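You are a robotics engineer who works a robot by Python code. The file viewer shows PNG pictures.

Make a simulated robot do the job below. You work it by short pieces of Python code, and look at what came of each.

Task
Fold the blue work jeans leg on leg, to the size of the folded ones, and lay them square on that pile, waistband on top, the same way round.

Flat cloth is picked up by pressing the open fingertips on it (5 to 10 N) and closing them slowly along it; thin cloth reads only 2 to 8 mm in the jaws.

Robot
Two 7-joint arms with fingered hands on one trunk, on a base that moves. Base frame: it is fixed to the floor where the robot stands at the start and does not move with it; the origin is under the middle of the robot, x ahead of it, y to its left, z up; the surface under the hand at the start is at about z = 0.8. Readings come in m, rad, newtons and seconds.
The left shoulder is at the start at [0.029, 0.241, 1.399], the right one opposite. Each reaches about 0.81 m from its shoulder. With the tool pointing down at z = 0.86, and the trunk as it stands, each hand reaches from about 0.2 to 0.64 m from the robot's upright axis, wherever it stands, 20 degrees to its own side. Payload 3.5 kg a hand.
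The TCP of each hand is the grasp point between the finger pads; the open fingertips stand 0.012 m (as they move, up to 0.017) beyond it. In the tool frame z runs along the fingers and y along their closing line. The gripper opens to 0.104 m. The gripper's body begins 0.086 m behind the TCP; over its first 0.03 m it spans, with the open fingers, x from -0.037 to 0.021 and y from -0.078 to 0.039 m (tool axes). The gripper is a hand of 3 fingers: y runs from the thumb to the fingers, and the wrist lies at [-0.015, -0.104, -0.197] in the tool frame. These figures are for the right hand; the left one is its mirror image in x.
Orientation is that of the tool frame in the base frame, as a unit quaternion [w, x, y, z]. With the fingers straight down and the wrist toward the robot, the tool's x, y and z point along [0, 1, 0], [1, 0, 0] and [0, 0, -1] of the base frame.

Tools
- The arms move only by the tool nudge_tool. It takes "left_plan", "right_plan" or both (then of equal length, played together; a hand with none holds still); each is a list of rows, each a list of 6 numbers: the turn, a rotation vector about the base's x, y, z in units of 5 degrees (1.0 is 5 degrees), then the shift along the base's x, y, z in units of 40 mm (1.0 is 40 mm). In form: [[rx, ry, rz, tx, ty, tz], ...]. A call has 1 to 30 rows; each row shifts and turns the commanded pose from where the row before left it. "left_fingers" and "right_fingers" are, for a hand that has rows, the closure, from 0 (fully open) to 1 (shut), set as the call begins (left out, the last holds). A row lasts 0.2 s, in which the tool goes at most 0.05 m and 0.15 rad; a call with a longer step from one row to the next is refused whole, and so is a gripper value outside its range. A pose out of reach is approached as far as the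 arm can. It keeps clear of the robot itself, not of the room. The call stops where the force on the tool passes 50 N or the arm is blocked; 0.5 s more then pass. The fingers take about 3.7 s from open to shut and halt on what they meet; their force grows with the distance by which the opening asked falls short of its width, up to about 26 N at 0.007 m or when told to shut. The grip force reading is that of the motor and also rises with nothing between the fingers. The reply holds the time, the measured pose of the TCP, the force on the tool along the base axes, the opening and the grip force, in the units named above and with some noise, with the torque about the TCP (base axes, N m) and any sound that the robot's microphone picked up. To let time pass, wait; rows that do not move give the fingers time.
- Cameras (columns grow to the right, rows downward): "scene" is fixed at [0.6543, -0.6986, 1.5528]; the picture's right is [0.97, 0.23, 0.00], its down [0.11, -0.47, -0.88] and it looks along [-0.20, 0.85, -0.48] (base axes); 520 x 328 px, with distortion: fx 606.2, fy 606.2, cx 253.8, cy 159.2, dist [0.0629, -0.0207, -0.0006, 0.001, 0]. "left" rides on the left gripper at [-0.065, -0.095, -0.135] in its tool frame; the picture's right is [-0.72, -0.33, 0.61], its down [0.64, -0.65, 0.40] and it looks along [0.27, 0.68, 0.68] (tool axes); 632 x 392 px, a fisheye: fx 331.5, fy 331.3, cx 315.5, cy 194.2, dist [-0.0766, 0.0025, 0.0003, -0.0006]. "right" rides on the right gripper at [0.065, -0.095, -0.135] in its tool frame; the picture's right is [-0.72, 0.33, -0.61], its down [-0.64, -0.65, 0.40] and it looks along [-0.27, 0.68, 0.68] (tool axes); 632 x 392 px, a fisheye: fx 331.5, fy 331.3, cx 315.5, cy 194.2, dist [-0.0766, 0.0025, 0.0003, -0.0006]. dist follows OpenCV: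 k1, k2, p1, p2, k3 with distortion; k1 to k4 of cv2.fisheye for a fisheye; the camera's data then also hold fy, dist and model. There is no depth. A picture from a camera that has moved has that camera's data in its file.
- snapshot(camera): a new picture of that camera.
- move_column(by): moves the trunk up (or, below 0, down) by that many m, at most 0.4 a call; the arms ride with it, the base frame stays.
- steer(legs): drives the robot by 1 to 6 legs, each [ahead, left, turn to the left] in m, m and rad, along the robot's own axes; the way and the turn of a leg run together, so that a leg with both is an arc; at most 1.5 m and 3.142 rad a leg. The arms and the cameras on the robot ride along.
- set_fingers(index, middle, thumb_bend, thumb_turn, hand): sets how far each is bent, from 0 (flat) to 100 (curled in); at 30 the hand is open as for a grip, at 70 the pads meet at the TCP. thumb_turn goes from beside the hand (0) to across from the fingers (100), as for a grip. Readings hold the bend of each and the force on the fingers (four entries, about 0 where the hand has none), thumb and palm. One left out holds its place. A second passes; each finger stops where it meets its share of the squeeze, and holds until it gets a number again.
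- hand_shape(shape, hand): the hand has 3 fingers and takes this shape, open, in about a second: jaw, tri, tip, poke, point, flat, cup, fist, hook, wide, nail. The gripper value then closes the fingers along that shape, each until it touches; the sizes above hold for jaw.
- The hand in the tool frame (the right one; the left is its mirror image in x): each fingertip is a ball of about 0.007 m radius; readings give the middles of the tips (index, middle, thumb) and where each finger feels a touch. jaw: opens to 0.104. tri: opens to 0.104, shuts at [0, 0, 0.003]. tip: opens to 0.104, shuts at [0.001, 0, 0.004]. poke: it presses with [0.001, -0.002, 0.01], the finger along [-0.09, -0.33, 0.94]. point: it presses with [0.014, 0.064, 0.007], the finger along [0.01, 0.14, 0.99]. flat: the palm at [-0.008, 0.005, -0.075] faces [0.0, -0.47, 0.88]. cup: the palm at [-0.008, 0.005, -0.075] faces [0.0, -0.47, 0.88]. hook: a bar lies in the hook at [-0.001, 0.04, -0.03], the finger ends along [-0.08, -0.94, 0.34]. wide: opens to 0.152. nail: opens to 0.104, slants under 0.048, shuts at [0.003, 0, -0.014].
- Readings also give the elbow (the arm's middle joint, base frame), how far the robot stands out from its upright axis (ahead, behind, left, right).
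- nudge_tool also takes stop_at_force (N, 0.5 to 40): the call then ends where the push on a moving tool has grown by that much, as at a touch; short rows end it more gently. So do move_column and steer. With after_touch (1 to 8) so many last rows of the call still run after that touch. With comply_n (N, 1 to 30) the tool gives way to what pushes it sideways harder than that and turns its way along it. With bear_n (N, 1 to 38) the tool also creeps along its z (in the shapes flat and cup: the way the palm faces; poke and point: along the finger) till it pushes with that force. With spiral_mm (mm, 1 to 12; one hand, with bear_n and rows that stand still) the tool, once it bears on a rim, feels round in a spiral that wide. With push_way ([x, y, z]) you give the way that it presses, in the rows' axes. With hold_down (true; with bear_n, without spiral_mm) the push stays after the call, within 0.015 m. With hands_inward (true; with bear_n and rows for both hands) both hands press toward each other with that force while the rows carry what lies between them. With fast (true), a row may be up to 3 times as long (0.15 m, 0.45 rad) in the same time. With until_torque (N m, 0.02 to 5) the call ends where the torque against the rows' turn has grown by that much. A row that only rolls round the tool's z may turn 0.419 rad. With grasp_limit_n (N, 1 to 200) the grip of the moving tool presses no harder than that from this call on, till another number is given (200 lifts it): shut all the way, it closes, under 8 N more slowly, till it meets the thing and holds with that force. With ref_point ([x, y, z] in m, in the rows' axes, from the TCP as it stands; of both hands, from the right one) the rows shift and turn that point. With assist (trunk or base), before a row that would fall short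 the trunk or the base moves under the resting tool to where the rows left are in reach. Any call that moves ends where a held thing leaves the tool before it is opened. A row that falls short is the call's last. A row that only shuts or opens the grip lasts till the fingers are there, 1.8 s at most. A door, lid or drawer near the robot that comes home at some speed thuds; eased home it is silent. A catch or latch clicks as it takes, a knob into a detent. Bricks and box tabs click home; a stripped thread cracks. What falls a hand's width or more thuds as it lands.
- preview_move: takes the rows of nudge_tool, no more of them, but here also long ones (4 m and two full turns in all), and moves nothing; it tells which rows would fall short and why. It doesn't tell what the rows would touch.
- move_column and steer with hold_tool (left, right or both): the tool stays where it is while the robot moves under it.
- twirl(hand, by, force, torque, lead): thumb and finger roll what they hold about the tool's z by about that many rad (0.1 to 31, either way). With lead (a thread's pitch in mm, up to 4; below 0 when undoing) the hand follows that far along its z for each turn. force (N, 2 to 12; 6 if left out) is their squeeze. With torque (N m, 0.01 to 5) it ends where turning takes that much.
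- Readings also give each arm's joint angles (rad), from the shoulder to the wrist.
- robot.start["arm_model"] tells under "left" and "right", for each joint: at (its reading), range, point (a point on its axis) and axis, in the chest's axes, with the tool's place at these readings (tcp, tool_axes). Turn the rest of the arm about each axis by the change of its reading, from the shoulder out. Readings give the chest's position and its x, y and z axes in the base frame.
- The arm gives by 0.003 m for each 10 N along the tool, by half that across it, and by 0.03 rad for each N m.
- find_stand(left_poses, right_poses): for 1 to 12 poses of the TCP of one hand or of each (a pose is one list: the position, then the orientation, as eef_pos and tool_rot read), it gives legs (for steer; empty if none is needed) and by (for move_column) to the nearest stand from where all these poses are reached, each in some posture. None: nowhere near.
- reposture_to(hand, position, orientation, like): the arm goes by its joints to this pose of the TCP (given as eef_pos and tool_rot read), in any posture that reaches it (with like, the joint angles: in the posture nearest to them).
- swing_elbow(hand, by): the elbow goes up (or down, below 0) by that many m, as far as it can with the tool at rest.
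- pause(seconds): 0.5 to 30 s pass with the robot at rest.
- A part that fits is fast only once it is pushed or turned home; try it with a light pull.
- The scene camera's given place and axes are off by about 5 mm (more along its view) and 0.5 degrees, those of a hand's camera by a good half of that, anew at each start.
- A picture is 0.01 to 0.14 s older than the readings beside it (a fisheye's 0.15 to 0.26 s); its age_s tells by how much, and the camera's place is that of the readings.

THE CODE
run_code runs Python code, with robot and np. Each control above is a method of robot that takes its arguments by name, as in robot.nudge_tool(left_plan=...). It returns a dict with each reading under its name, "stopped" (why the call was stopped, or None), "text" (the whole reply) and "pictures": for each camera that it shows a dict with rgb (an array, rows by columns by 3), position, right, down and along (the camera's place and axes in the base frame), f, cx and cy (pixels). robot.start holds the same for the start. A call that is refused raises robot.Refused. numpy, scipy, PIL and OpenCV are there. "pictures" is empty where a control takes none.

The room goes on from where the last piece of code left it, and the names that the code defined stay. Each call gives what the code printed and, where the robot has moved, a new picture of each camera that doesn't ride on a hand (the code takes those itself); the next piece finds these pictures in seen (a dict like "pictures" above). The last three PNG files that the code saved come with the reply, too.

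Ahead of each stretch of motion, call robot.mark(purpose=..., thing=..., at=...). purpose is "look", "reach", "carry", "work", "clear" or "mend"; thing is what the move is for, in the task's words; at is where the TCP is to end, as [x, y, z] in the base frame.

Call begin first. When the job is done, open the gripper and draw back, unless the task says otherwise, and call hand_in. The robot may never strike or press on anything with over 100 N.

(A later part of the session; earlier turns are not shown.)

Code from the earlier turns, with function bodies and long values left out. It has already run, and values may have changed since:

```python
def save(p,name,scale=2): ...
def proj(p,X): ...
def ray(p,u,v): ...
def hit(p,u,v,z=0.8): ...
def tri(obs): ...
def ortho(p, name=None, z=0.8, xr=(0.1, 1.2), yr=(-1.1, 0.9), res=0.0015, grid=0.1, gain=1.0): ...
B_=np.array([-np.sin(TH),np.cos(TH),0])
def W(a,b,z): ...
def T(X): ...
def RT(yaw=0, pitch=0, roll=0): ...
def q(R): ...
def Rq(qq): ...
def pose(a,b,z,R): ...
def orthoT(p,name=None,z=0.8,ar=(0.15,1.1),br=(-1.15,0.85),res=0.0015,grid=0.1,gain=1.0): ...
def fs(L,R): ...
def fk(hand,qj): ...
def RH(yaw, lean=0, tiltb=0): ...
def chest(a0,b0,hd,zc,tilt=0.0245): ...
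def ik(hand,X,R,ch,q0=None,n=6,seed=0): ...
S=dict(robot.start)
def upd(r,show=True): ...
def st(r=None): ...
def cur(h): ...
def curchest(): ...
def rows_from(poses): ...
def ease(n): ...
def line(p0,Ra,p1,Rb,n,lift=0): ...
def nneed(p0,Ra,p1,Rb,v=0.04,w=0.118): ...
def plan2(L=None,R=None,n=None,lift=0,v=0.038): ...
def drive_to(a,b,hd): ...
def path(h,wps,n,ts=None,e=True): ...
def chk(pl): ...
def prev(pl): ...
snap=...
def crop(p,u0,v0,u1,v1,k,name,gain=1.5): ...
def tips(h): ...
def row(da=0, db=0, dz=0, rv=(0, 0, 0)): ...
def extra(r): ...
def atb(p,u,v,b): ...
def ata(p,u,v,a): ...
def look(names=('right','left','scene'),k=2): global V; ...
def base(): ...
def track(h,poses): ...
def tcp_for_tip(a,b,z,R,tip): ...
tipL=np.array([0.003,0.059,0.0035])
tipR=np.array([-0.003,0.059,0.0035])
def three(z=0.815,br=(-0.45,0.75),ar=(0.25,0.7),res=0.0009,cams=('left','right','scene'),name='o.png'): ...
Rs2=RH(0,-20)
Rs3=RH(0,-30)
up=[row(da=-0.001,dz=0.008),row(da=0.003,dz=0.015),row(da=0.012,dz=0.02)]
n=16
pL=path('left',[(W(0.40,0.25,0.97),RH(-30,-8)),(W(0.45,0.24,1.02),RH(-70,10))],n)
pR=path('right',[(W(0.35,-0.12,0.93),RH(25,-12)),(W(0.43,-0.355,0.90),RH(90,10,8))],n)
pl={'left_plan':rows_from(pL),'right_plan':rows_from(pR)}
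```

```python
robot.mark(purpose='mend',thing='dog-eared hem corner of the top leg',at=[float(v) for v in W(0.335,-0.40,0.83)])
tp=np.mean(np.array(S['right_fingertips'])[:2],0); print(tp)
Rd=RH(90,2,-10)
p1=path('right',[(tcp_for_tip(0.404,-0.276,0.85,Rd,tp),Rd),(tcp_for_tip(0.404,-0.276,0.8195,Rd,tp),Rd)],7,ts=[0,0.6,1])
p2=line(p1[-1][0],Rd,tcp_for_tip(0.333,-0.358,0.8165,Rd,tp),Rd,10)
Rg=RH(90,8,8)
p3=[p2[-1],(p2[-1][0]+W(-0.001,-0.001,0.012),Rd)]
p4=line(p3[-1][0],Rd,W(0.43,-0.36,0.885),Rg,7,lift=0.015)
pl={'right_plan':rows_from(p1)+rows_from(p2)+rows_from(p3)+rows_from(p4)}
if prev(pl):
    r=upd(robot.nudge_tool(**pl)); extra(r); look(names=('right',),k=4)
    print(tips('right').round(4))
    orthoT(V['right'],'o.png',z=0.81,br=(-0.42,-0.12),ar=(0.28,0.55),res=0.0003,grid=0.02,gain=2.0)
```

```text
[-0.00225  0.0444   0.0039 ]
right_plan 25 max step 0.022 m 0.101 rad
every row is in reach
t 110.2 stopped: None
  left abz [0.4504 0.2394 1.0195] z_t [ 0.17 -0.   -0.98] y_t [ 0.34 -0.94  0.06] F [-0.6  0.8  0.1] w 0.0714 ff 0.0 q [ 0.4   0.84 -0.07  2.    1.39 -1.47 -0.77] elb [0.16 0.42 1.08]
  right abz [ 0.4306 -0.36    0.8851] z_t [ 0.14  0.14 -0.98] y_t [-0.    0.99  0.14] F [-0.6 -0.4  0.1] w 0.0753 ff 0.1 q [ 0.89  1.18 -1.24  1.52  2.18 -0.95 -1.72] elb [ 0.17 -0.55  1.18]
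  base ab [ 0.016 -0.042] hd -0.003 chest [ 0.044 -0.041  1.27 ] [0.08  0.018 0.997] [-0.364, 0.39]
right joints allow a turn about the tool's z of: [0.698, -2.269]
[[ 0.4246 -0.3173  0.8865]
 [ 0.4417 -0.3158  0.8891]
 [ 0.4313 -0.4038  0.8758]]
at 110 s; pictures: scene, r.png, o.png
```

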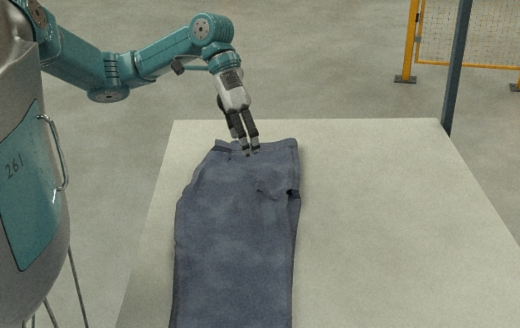

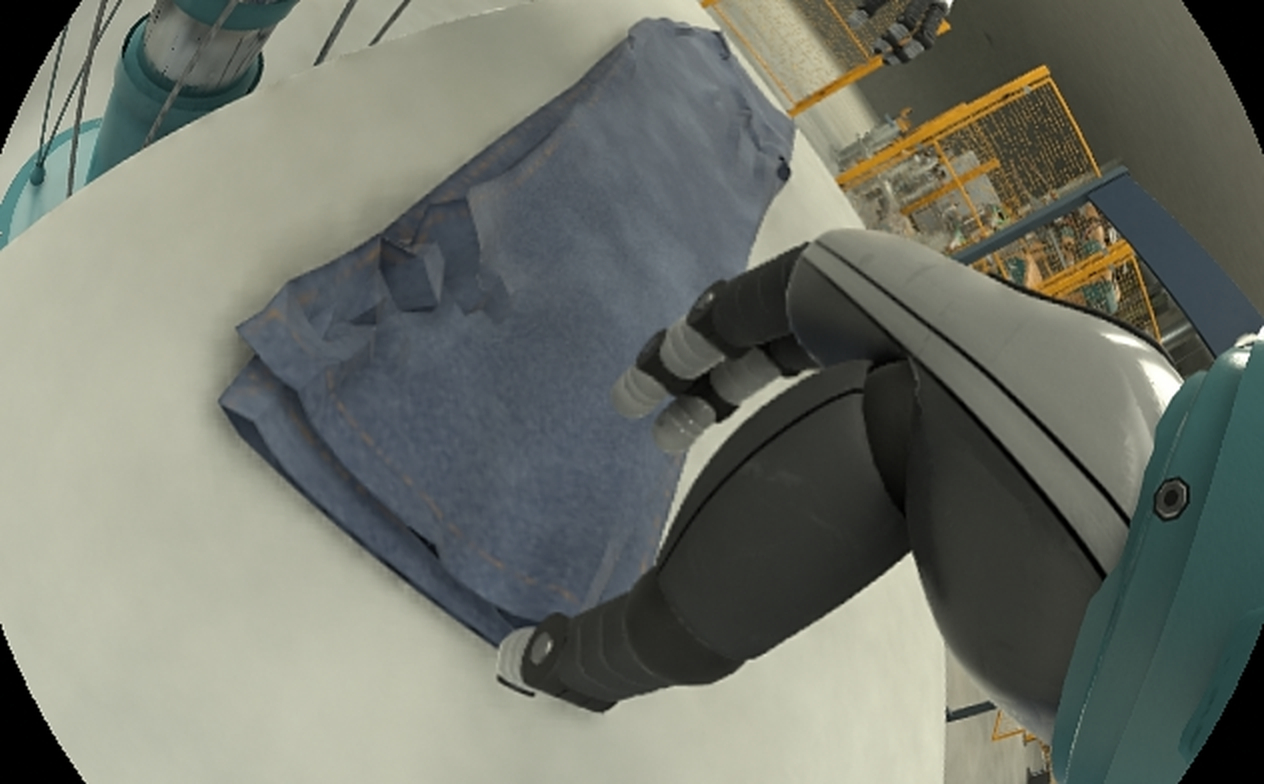

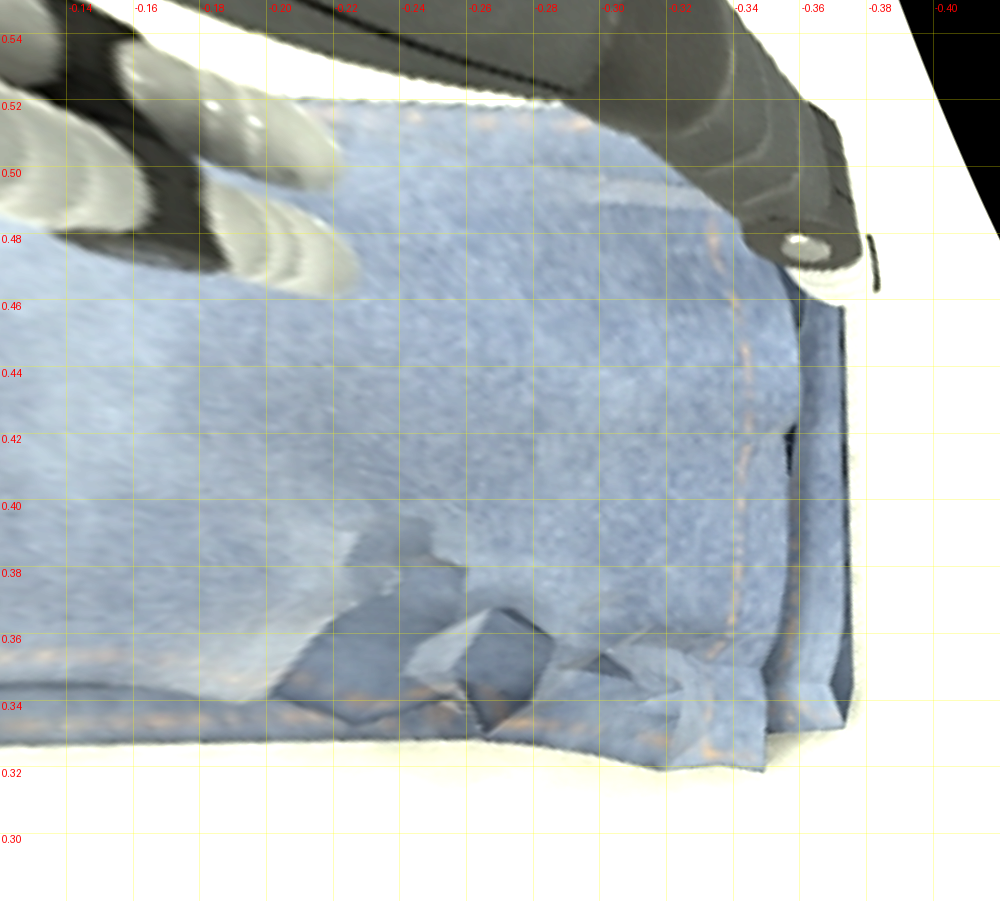

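```python
robot.mark(purpose='reach',thing='both hems of the blue work jeans',at=[float(v) for v in W(0.425,-0.33,0.815)])
pl=plan2(R=(W(0.425,-0.362,0.826),RH(90,8,7)),n=4)
r=upd(robot.nudge_tool(**pl),False)
r=upd(robot.nudge_tool(right_plan=[row(dz=-0.003)]*6,stop_at_force=3.5))
print(tips('right').round(4),S['right_finger forces'])
```

```text
t 113.1 stopped: stopped in row 5 (right hand): the force on the tool changed by as much as was asked; the commanded pose now lies on the row's line, as far along as the tool got
  left abz [0.4501 0.2394 1.0194] z_t [ 0.17 -0.   -0.98] y_t [ 0.34 -0.94  0.06] F [-0.5  0.5 -0.3] w 0.0714 ff 0.1 q [ 0.4   0.84 -0.07  2.    1.39 -1.47 -0.77] elb [0.16 0.42 1.08]
  right abz [ 0.4248 -0.3628  0.8179] z_t [ 0.14  0.12 -0.98] y_t [-0.    0.99  0.12] F [-0.4 -0.5  0.4] w 0.0718 ff 0.1 q [ 0.77  1.07 -1.22  1.36  2.19 -0.91 -1.87] elb [ 0.18 -0.53  1.14]
  base ab [ 0.016 -0.042] hd -0.003 chest [ 0.044 -0.041  1.27 ] [0.08  0.018 0.997] [-0.364, 0.39]
[[ 0.4188 -0.3201  0.8188]
 [ 0.436  -0.3186  0.8214]
 [ 0.4254 -0.4068  0.8092]] [0.0, 0.0, 0.0, 0.1, 0.1, 0.1]
at 113 s; pictures: scene
```

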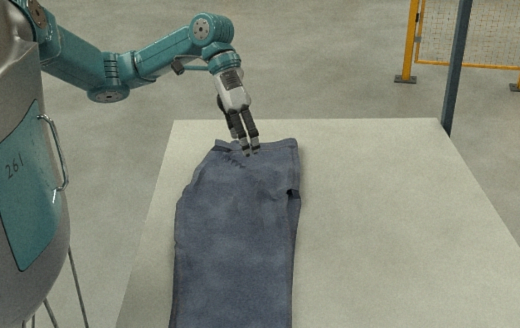

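```python
Rr=[row(db=0.0028)]*6+[row(db=0.0028,rv=(1.2,0,0))]*5+[row()]*5
r=upd(robot.nudge_tool(right_plan=Rr,right_fingers=1,bear_n=5,push_way=[0,0,-1],grasp_limit_n=16)); extra(r)
print(tips('right').round(4)); look(names=('right','left'),k=3)
```

```text
t 116.9 stopped: None
  left abz [0.4499 0.2395 1.0195] z_t [ 0.17 -0.   -0.98] y_t [ 0.34 -0.94  0.06] F [-0.4  0.4 -0.3] w 0.0714 ff 0.1 q [ 0.4   0.84 -0.07  2.    1.39 -1.47 -0.77] elb [0.16 0.42 1.08]
  right abz [ 0.4252 -0.3317  0.8164] z_t [ 0.14  0.22 -0.96] y_t [0.   0.97 0.23] F [-1.1 -1.6  4.7] w 0.0 ff 15.7 q [ 0.72  1.02 -1.17  1.34  2.26 -0.92 -1.92] elb [ 0.18 -0.53  1.13]
  base ab [ 0.016 -0.042] hd -0.003 chest [ 0.044 -0.04   1.27 ] [0.079 0.018 0.997] [-0.364, 0.39]
right joints allow a turn about the tool's z of: [1.571, -2.094]
[[ 0.4183 -0.3301  0.8115]
 [ 0.4353 -0.3332  0.8155]
 [ 0.426  -0.3408  0.8104]]
at 117 s; pictures: scene, r.png, l.png
```

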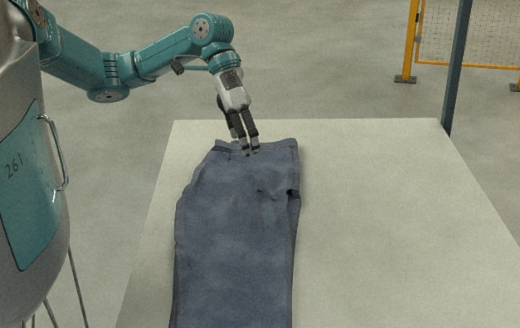

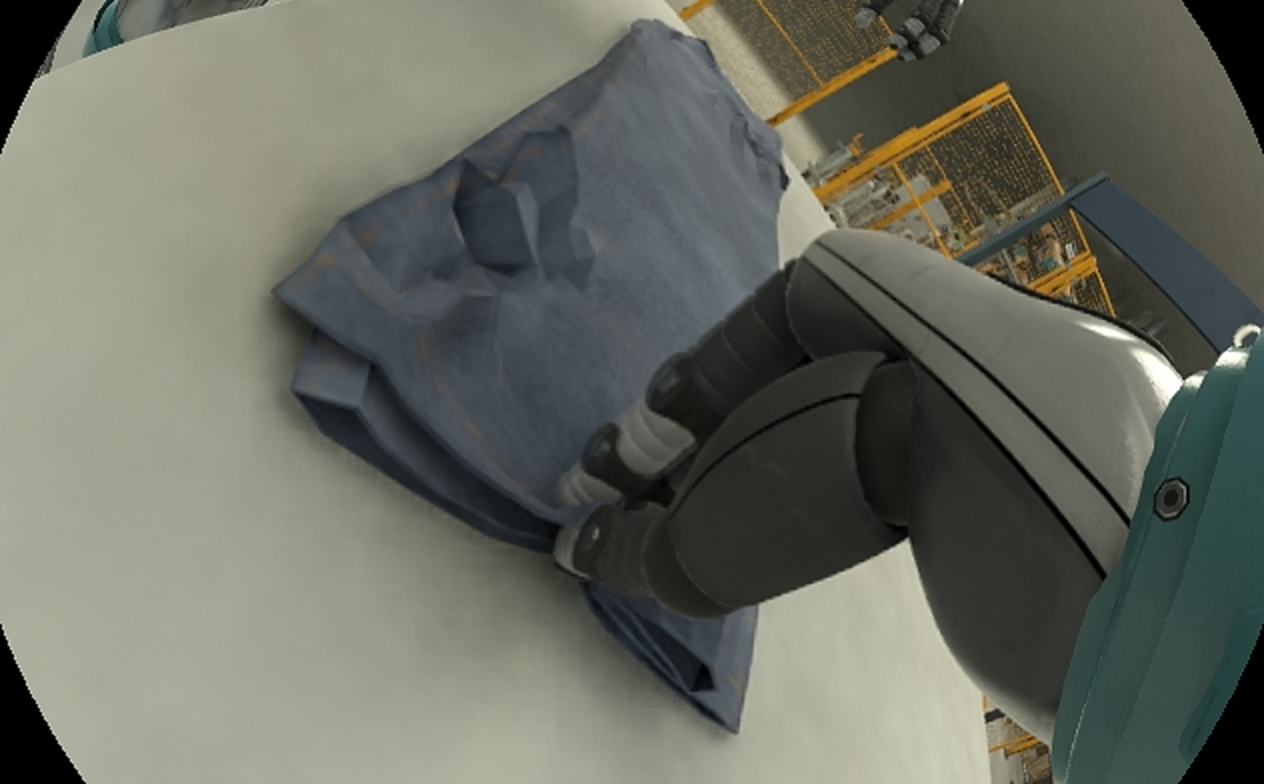

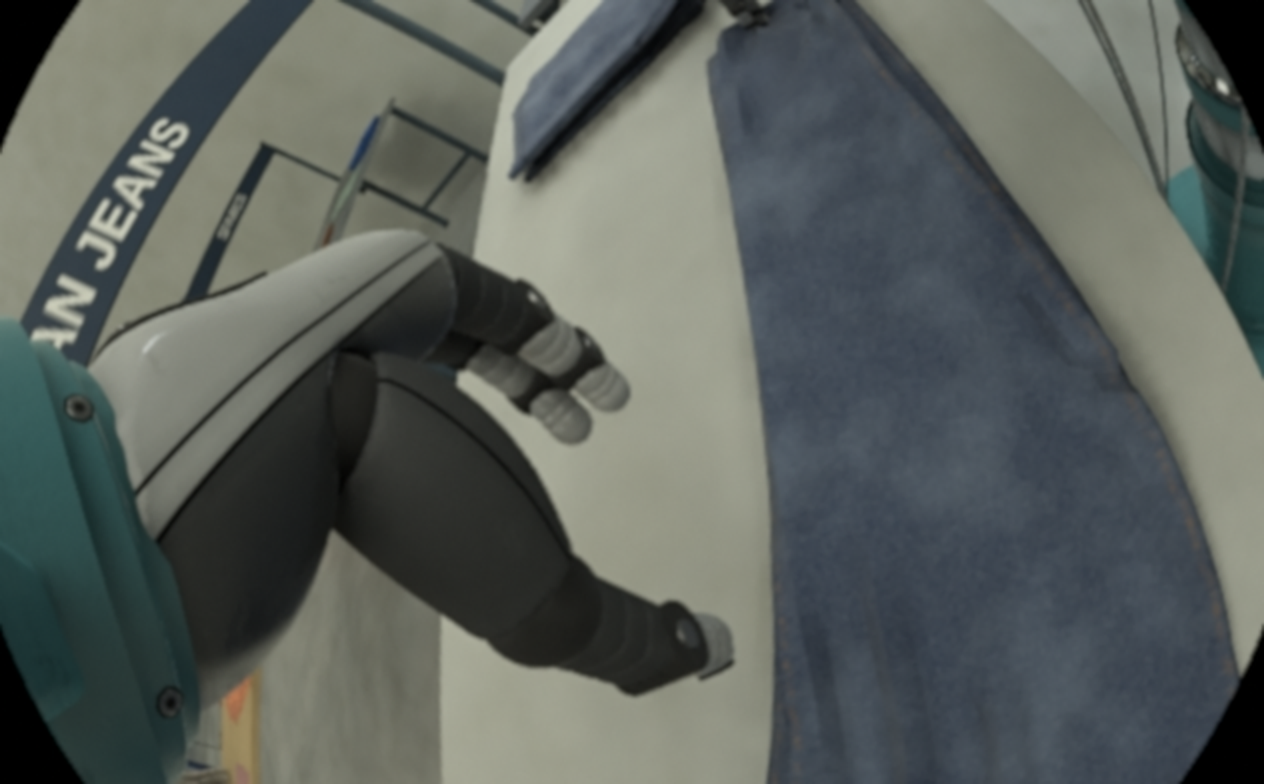

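```python
robot.mark(purpose='work',thing='fold the hem third of the blue work jeans over',at=[float(v) for v in W(0.43,0.2,0.85)])
pl=plan2(R=(W(0.425,-0.32,0.868),RH(90,10,8)),n=5)
r=upd(robot.nudge_tool(**pl)); extra(r); look(names=('right',),k=3); crop(V['left'],300,0,460,100,8,'z.png',1.7)
```

```text
t 118.8 stopped: None
  left abz [0.4503 0.2395 1.0195] z_t [ 0.17 -0.   -0.98] y_t [ 0.34 -0.94  0.06] F [-0.6  0.2 -0.2] w 0.0714 ff 0.0 q [ 0.4   0.84 -0.07  2.    1.39 -1.47 -0.77] elb [0.16 0.42 1.08]
  right abz [ 0.4248 -0.3205  0.8658] z_t [ 0.17  0.14 -0.98] y_t [0.   0.99 0.14] F [-0.4 -0.3  0. ] w 0.0 ff 15.6 q [ 0.81  1.14 -1.21  1.62  2.08 -0.82 -1.64] elb [ 0.17 -0.54  1.16]
  base ab [ 0.016 -0.042] hd -0.003 chest [ 0.044 -0.041  1.27 ] [0.08  0.018 0.997] [-0.364, 0.39]
right joints allow a turn about the tool's z of: [0.524, -2.967]
at 119 s; pictures: scene, r.png, z.png
```

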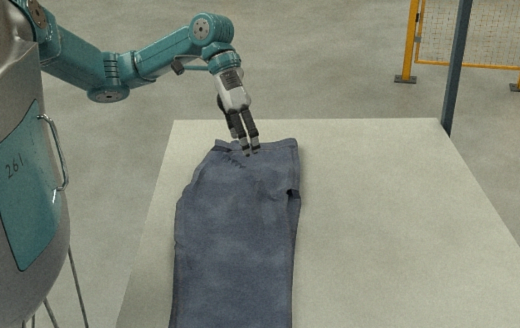

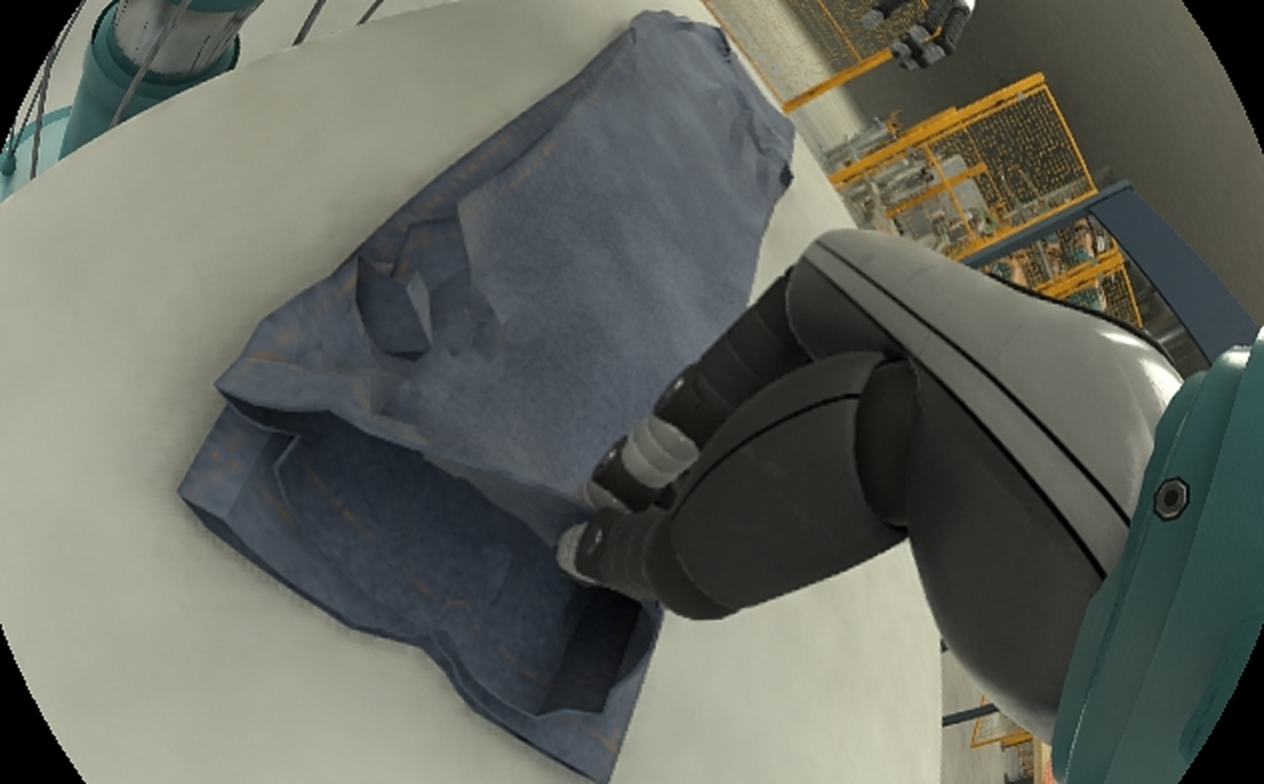

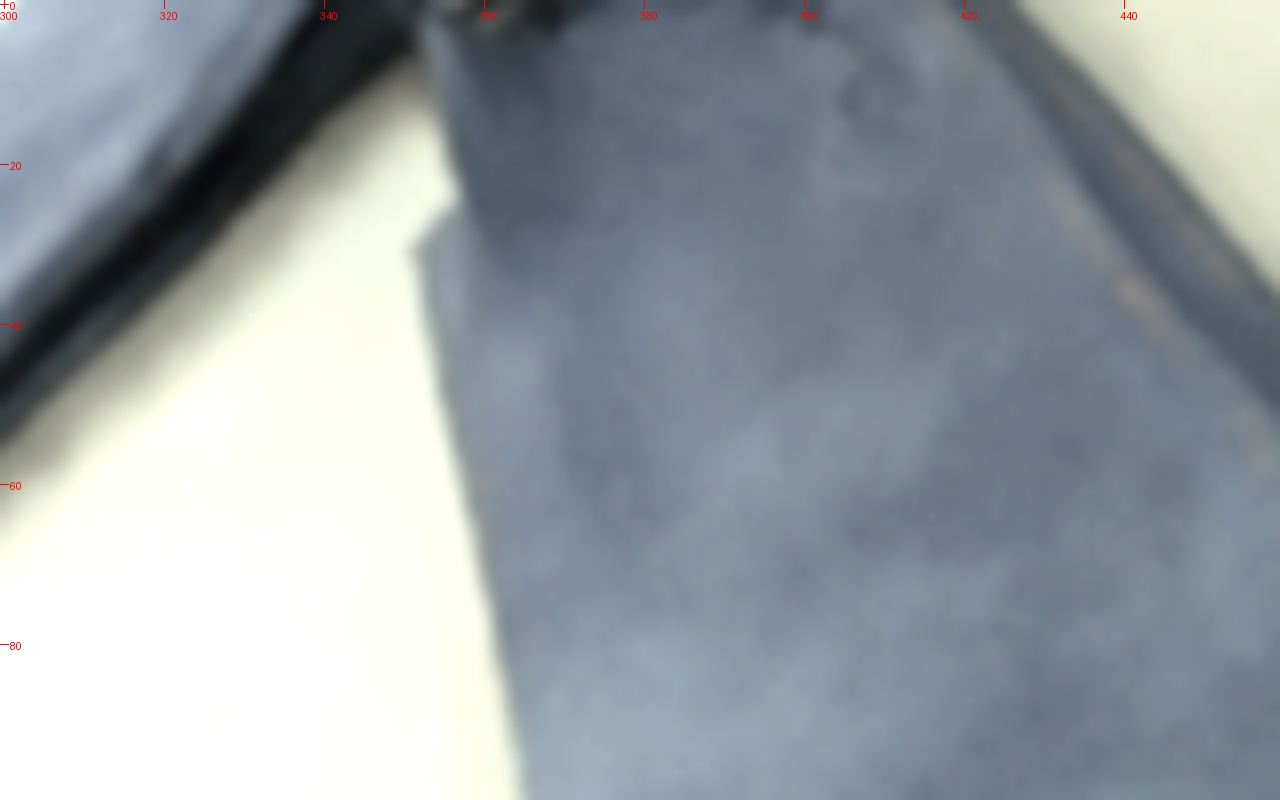

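```python
robot.mark(purpose='mend',thing='both hems of the blue work jeans, only one panel caught',at=[float(v) for v in W(0.425,-0.30,0.815)])
r=upd(robot.nudge_tool(**plan2(R=(W(0.425,-0.345,0.828),RH(90,4,5)),n=5)),False)
Rr=[row()]*4+[row(dz=0.002,db=0.001)]*8
r=upd(robot.nudge_tool(right_plan=Rr,right_fingers=0.2)); extra(r); look(names=('right',),k=3)
print(tips('right').round(4))
orthoT(V['right'],'o.png',z=0.807,br=(-0.42,-0.12),ar=(0.28,0.55),res=0.0003,grid=0.02,gain=2.0)
```

```text
t 123.7 stopped: None
  left abz [0.4502 0.2394 1.0194] z_t [ 0.17 -0.   -0.98] y_t [ 0.34 -0.94  0.06] F [-0.3  0.4 -0.2] w 0.0714 ff 0.0 q [ 0.4   0.84 -0.07  2.    1.39 -1.47 -0.77] elb [0.16 0.42 1.08]
  right abz [ 0.4251 -0.3363  0.8442] z_t [ 0.08  0.08 -0.99] y_t [0.   1.   0.08] F [-0.8 -0.3 -0.3] w 0.0815 ff 0.0 q [ 0.83  1.07 -1.23  1.49  2.04 -0.93 -1.6 ] elb [ 0.18 -0.53  1.15]
  base ab [ 0.016 -0.042] hd -0.003 chest [ 0.044 -0.041  1.27 ] [0.08  0.018 0.997] [-0.364, 0.39]
right joints allow a turn about the tool's z of: [0.698, -2.269]
[[ 0.4193 -0.2867  0.8437]
 [ 0.4364 -0.2875  0.8446]
 [ 0.4244 -0.3855  0.8369]]
at 124 s; pictures: scene, r.png, o.png
```

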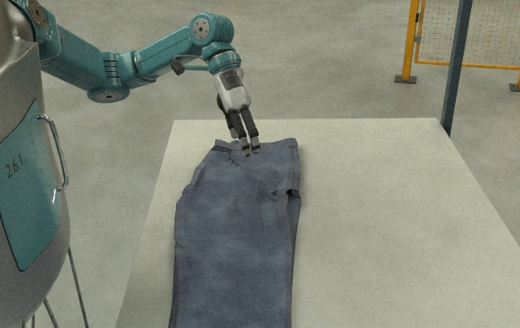

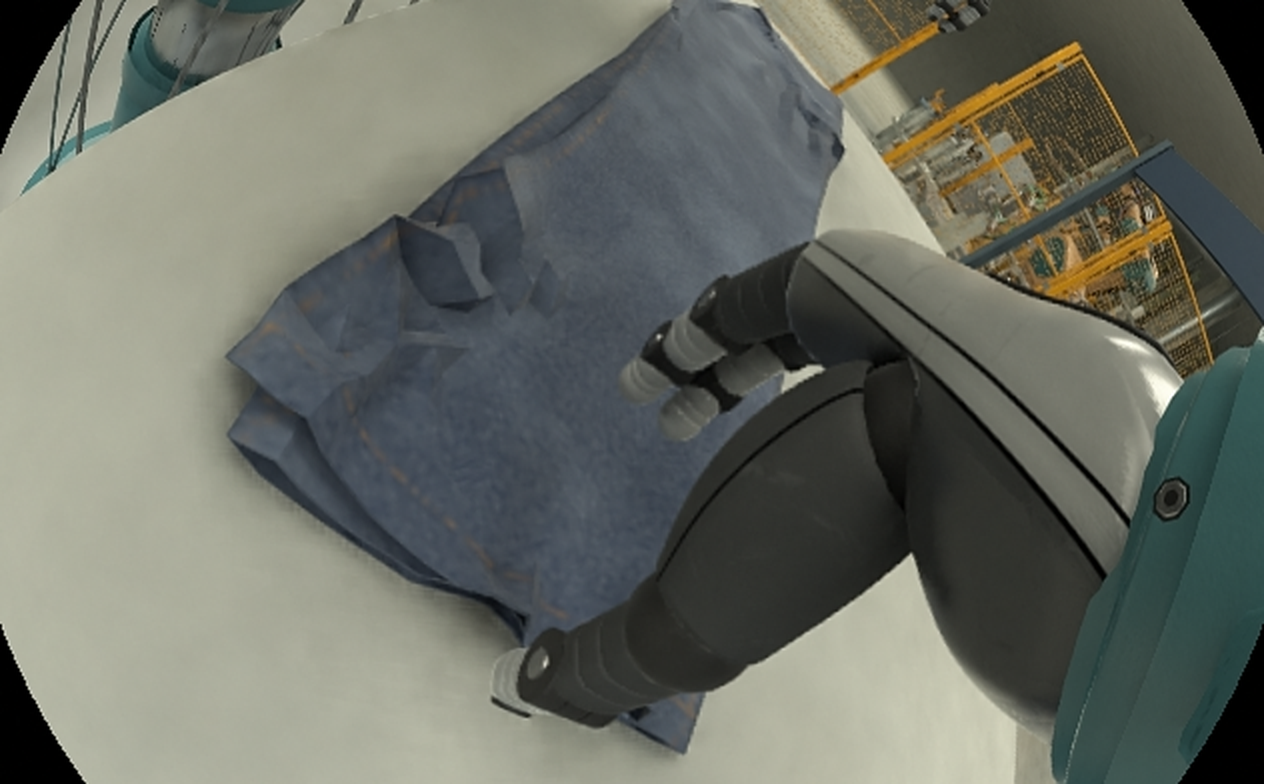

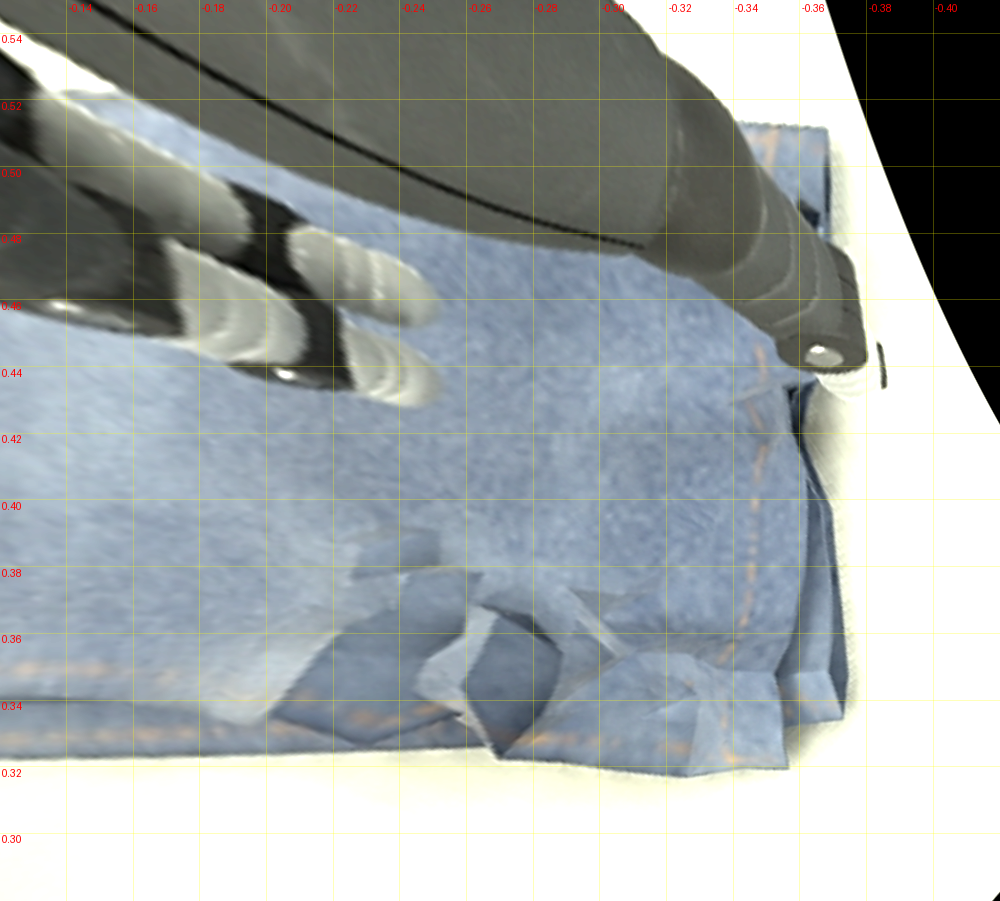

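```python
r=upd(robot.nudge_tool(**plan2(R=(W(0.422,-0.329,0.821),RH(90,2,2.2)),n=3)),False)
r=upd(robot.nudge_tool(right_plan=[row()]*3,bear_n=9,push_way=[0,0,-1]))
print(tips('right').round(4))
Rr=[row(db=0.0028)]*8+[row(db=0.0028,rv=(0.6,0,0))]*6+[row()]*4
r=upd(robot.nudge_tool(right_plan=Rr,right_fingers=1,bear_n=9,push_way=[0,0,-1],grasp_limit_n=22)); extra(r)
print(tips('right').round(4)); look(names=('right',),k=3); crop(V['left'],300,0,460,100,8,'z.png',1.7)
```

```text
t 125.6 stopped: None
  left abz [0.4499 0.2395 1.0197] z_t [ 0.17 -0.   -0.98] y_t [ 0.34 -0.94  0.06] F [-0.3  0.6  0. ] w 0.0714 ff 0.1 q [ 0.4   0.84 -0.07  1.99  1.38 -1.47 -0.77] elb [0.16 0.42 1.09]
  right abz [ 0.4228 -0.3288  0.813 ] z_t [ 0.03  0.05 -1.  ] y_t [-0.    1.    0.05] F [-1.4 -0.9  7.4] w 0.0811 ff 0.0 q [ 0.85  0.99 -1.29  1.39  2.   -0.93 -1.6 ] elb [ 0.2  -0.52  1.14]
  base ab [ 0.016 -0.042] hd -0.003 chest [ 0.044 -0.04   1.271] [0.078 0.018 0.997] [-0.364, 0.39]
[[ 0.4166 -0.2794  0.811 ]
 [ 0.4337 -0.28    0.8112]
 [ 0.4223 -0.3783  0.8075]]
t 129.7 stopped: None
  left abz [0.45   0.2396 1.0195] z_t [ 0.17 -0.   -0.98] y_t [ 0.34 -0.94  0.06] F [-0.2  0.7 -0.1] w 0.0714 ff 0.0 q [ 0.4   0.84 -0.07  1.99  1.38 -1.47 -0.77] elb [0.16 0.42 1.09]
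  right abz [ 0.4241 -0.2893  0.8153] z_t [ 0.04  0.11 -0.99] y_t [-0.    0.99  0.11] F [0.9 0.6 8.3] w 0.0043 ff 22.3 q [ 0.83  0.95 -1.28  1.43  2.   -0.89 -1.56] elb [ 0.2  -0.51  1.13]
  base ab [ 0.016 -0.042] hd -0.003 chest [ 0.044 -0.04   1.271] [0.079 0.018 0.997] [-0.364, 0.39]
right joints allow a turn about the tool's z of: [0.524, -2.269]
[[ 0.4158 -0.2868  0.8106]
 [ 0.4356 -0.2855  0.8128]
 [ 0.4241 -0.3046  0.8113]]
at 131 s; pictures: scene, r.png, z.png
```

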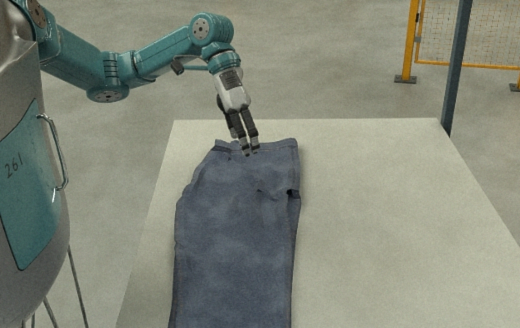

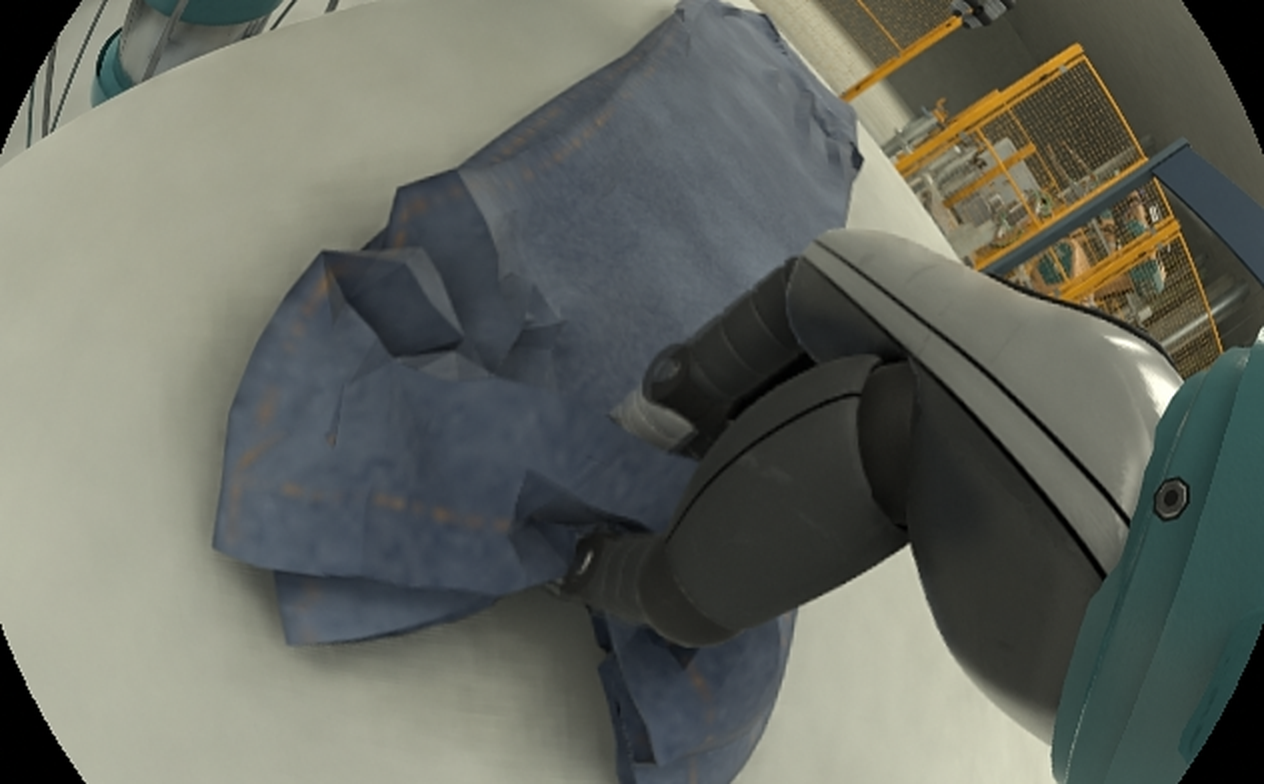

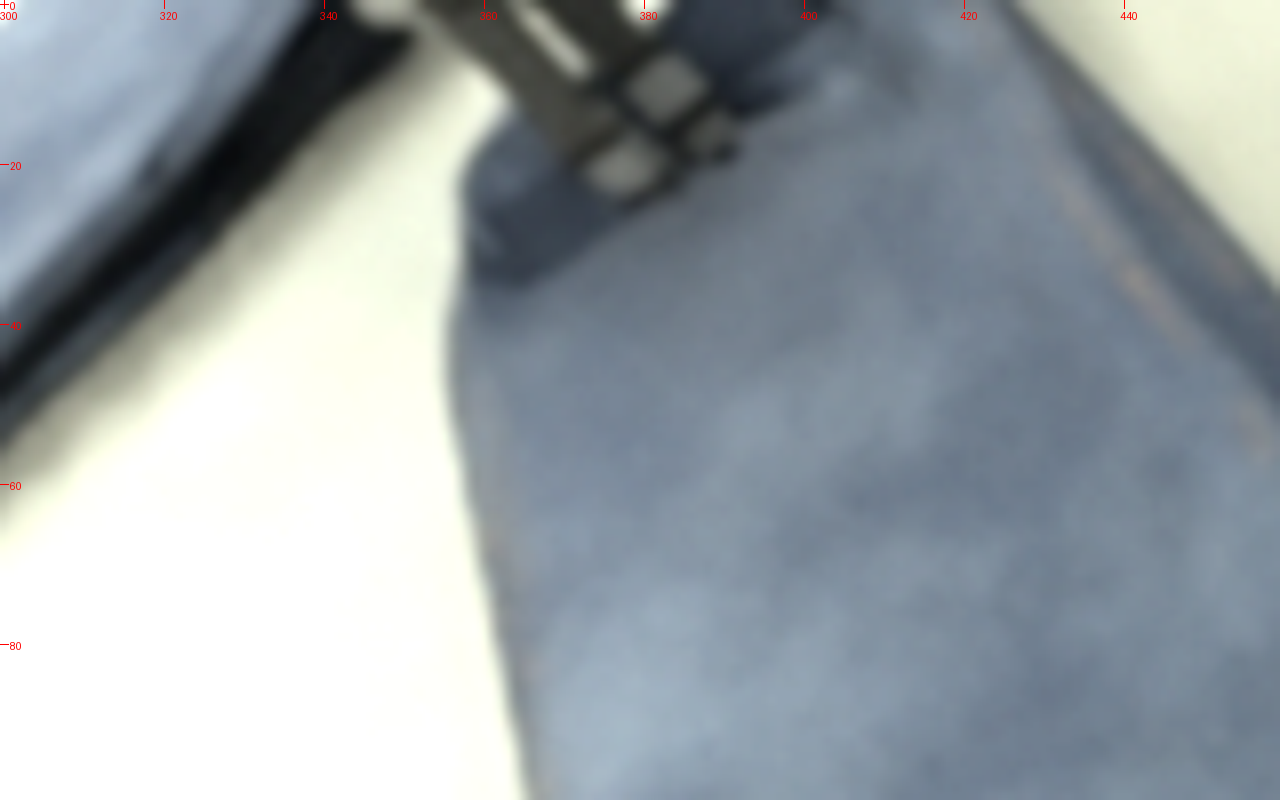

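```python
robot.mark(purpose='work',thing='fold the hem third of the blue work jeans over',at=[float(v) for v in W(0.43,0.11,0.84)])
pR=path('right',[(W(0.424,-0.275,0.87),RH(90,2,-2)),(W(0.426,-0.225,0.93),RH(90,2,-25))],9)
pl={'right_plan':rows_from(pR)}
if prev(pl):
    r=upd(robot.nudge_tool(**pl)); extra(r); look(names=('right','left'),k=3)
ch0=curchest()
for db in [0.28,0.36]:
  ch=(ch0[0]+B_*db,ch0[1])
  for t in [-60,-75,-90]:
    e,qq=ik('right',W(0.43,0.11,0.845),RH(90,2,t),ch,q0=S['right_joint angles'],n=2); _,_,pts=fk('right',qq)
    print(db,t,round(e,3),qq.round(2),T(ch[0]+ch[1]@pts[3]).round(2),T(ch[0]+ch[1]@pts[5]).round(2))
```

```text
right_plan 9 max step 0.021 m 0.079 rad
every row is in reach
t 132.7 stopped: None
  left abz [0.4505 0.2397 1.0193] z_t [ 0.17 -0.   -0.98] y_t [ 0.34 -0.94  0.06] F [-0.1  0.6 -0.1] w 0.0714 ff 0.2 q [ 0.4   0.84 -0.07  1.99  1.38 -1.47 -0.77] elb [0.16 0.42 1.09]
  right abz [ 0.4253 -0.2258  0.926 ] z_t [ 0.03 -0.42 -0.91] y_t [ 0.    0.91 -0.42] F [-0.5 -0.5 -1. ] w 0.0 ff 21.8 q [ 1.27  0.76 -1.49  1.86  1.34 -1.28 -0.5 ] elb [ 0.28 -0.47  1.18]
  base ab [ 0.016 -0.042] hd -0.003 chest [ 0.044 -0.04   1.271] [0.079 0.018 0.997] [-0.365, 0.389]
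right joints allow a turn about the tool's z of: [1.745, -2.793]
0.28 -60 0.0 [ 1.21  0.12 -1.76  1.29  1.06 -1.61 -0.31] [ 0.34 -0.01  1.14] [0.44 0.23 1.03]
0.28 -75 0.0 [ 1.18 -0.09 -1.88  0.98  1.05 -1.73 -0.35] [0.33 0.05 1.13] [0.44 0.27 1.  ]
0.28 -90 0.001 [ 0.94 -0.37 -1.57  0.4   0.47 -1.83 -0.63] [0.27 0.13 1.09] [0.44 0.31 0.95]
0.36 -60 0.0 [ 1.24  0.36 -1.79  1.48  1.03 -1.57 -0.34] [ 0.33 -0.    1.15] [0.44 0.23 1.03]
0.36 -75 0.0 [ 1.22  0.17 -1.89  1.26  1.01 -1.71 -0.32] [0.33 0.05 1.13] [0.44 0.27 1.  ]
0.36 -90 0.0 [ 1.14 -0.03 -1.99  0.94  0.96 -1.82 -0.39] [0.32 0.11 1.11] [0.44 0.31 0.95]
at 133 s; pictures: scene, r.png, l.png
```

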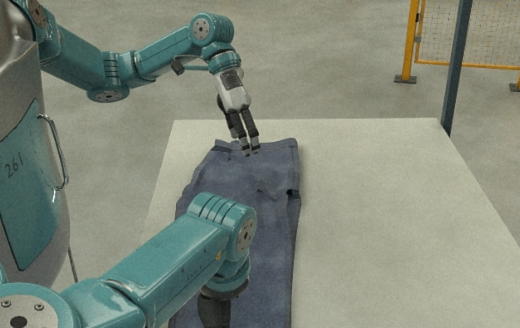

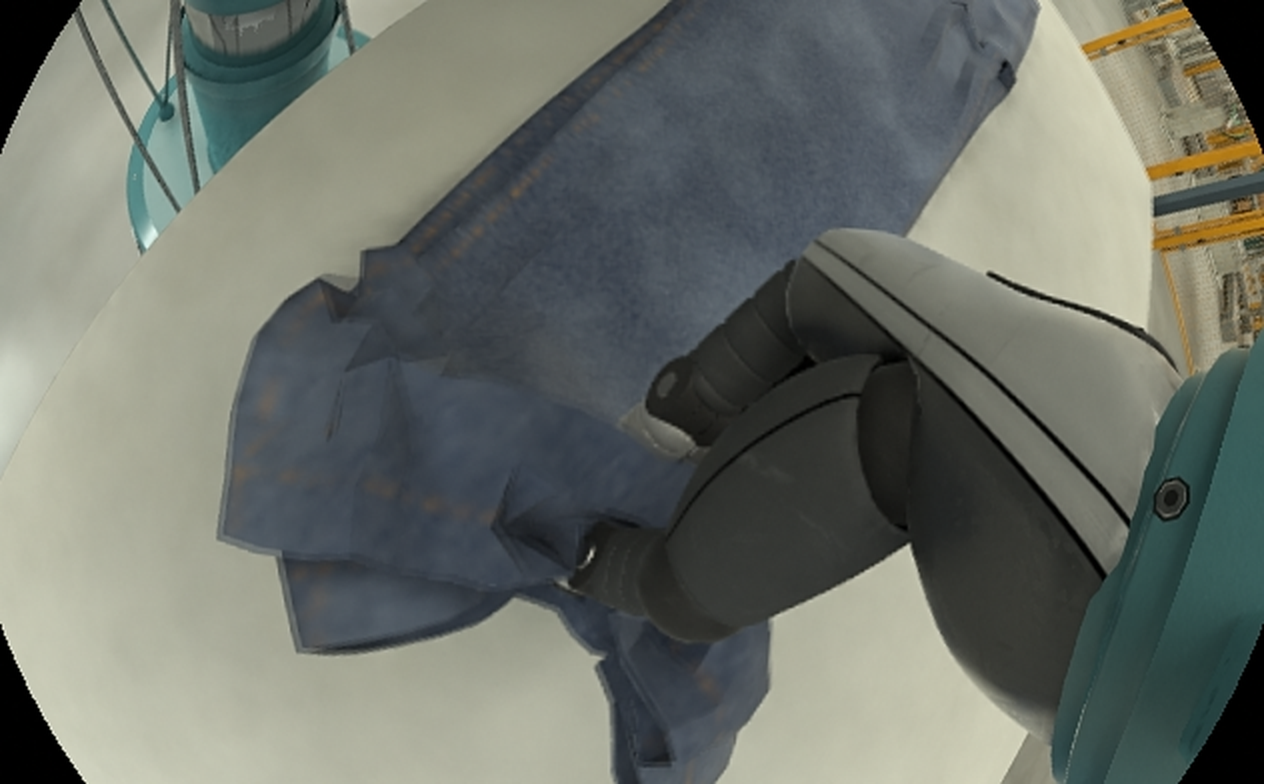

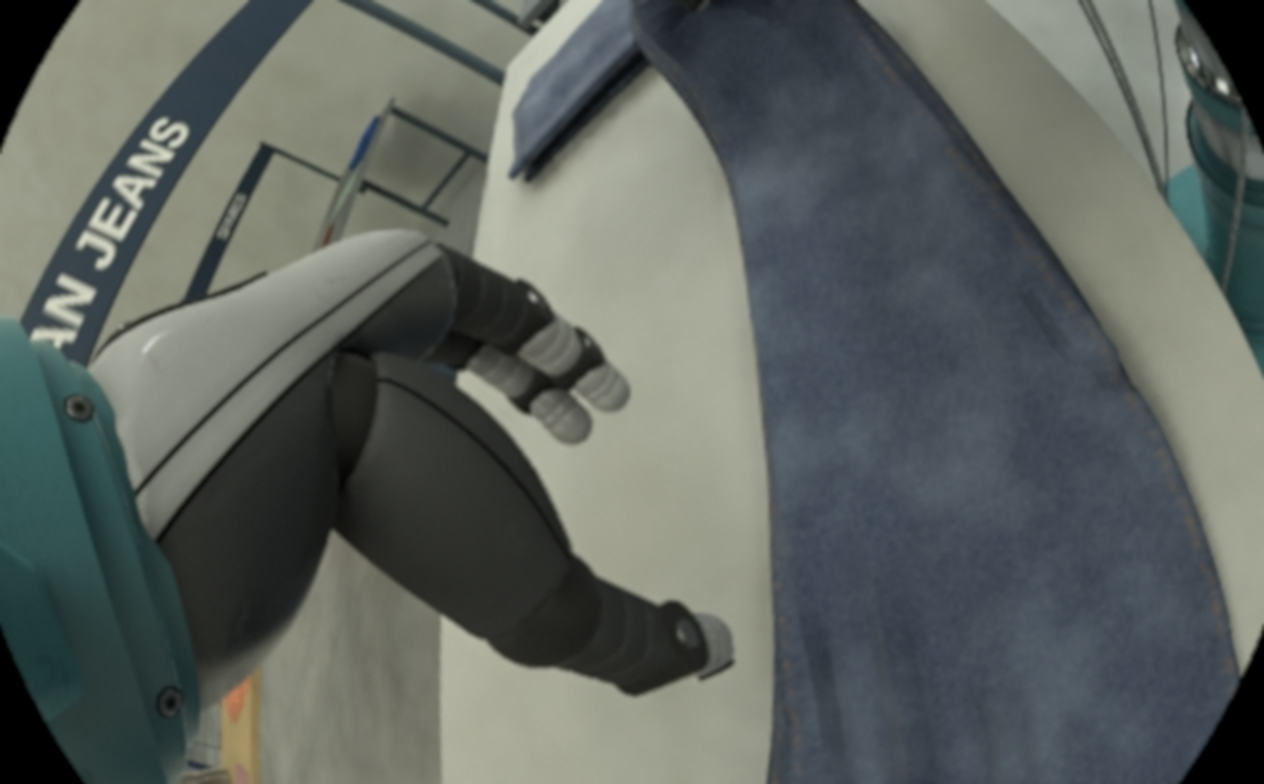

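```python
a0,b0,hd=base()
r=upd(robot.steer(legs=[drive_to(a0,b0+0.28,hd)])); extra(r); look(k=3)
```

```text
t 135.2 stopped: None
  left abz [0.4511 0.5211 1.0193] z_t [ 0.17 -0.   -0.98] y_t [ 0.34 -0.94  0.06] F [-0.1  0.8  0.2] w 0.0714 ff 0.0 q [ 0.4   0.84 -0.07  1.99  1.38 -1.47 -0.77] elb [0.16 0.7  1.09]
  right abz [0.4255 0.0554 0.9261] z_t [ 0.02 -0.42 -0.91] y_t [ 0.    0.91 -0.42] F [-0.9 -0.3 -0.7] w 0.0 ff 22.1 q [ 1.27  0.77 -1.49  1.86  1.34 -1.28 -0.51] elb [ 0.28 -0.19  1.18]
  base ab [0.016 0.24 ] hd -0.002 chest [0.045 0.242 1.271] [0.079 0.018 0.997] [-0.365, 0.389]
at 136 s; pictures: scene, r.png, l.png, s.png
```

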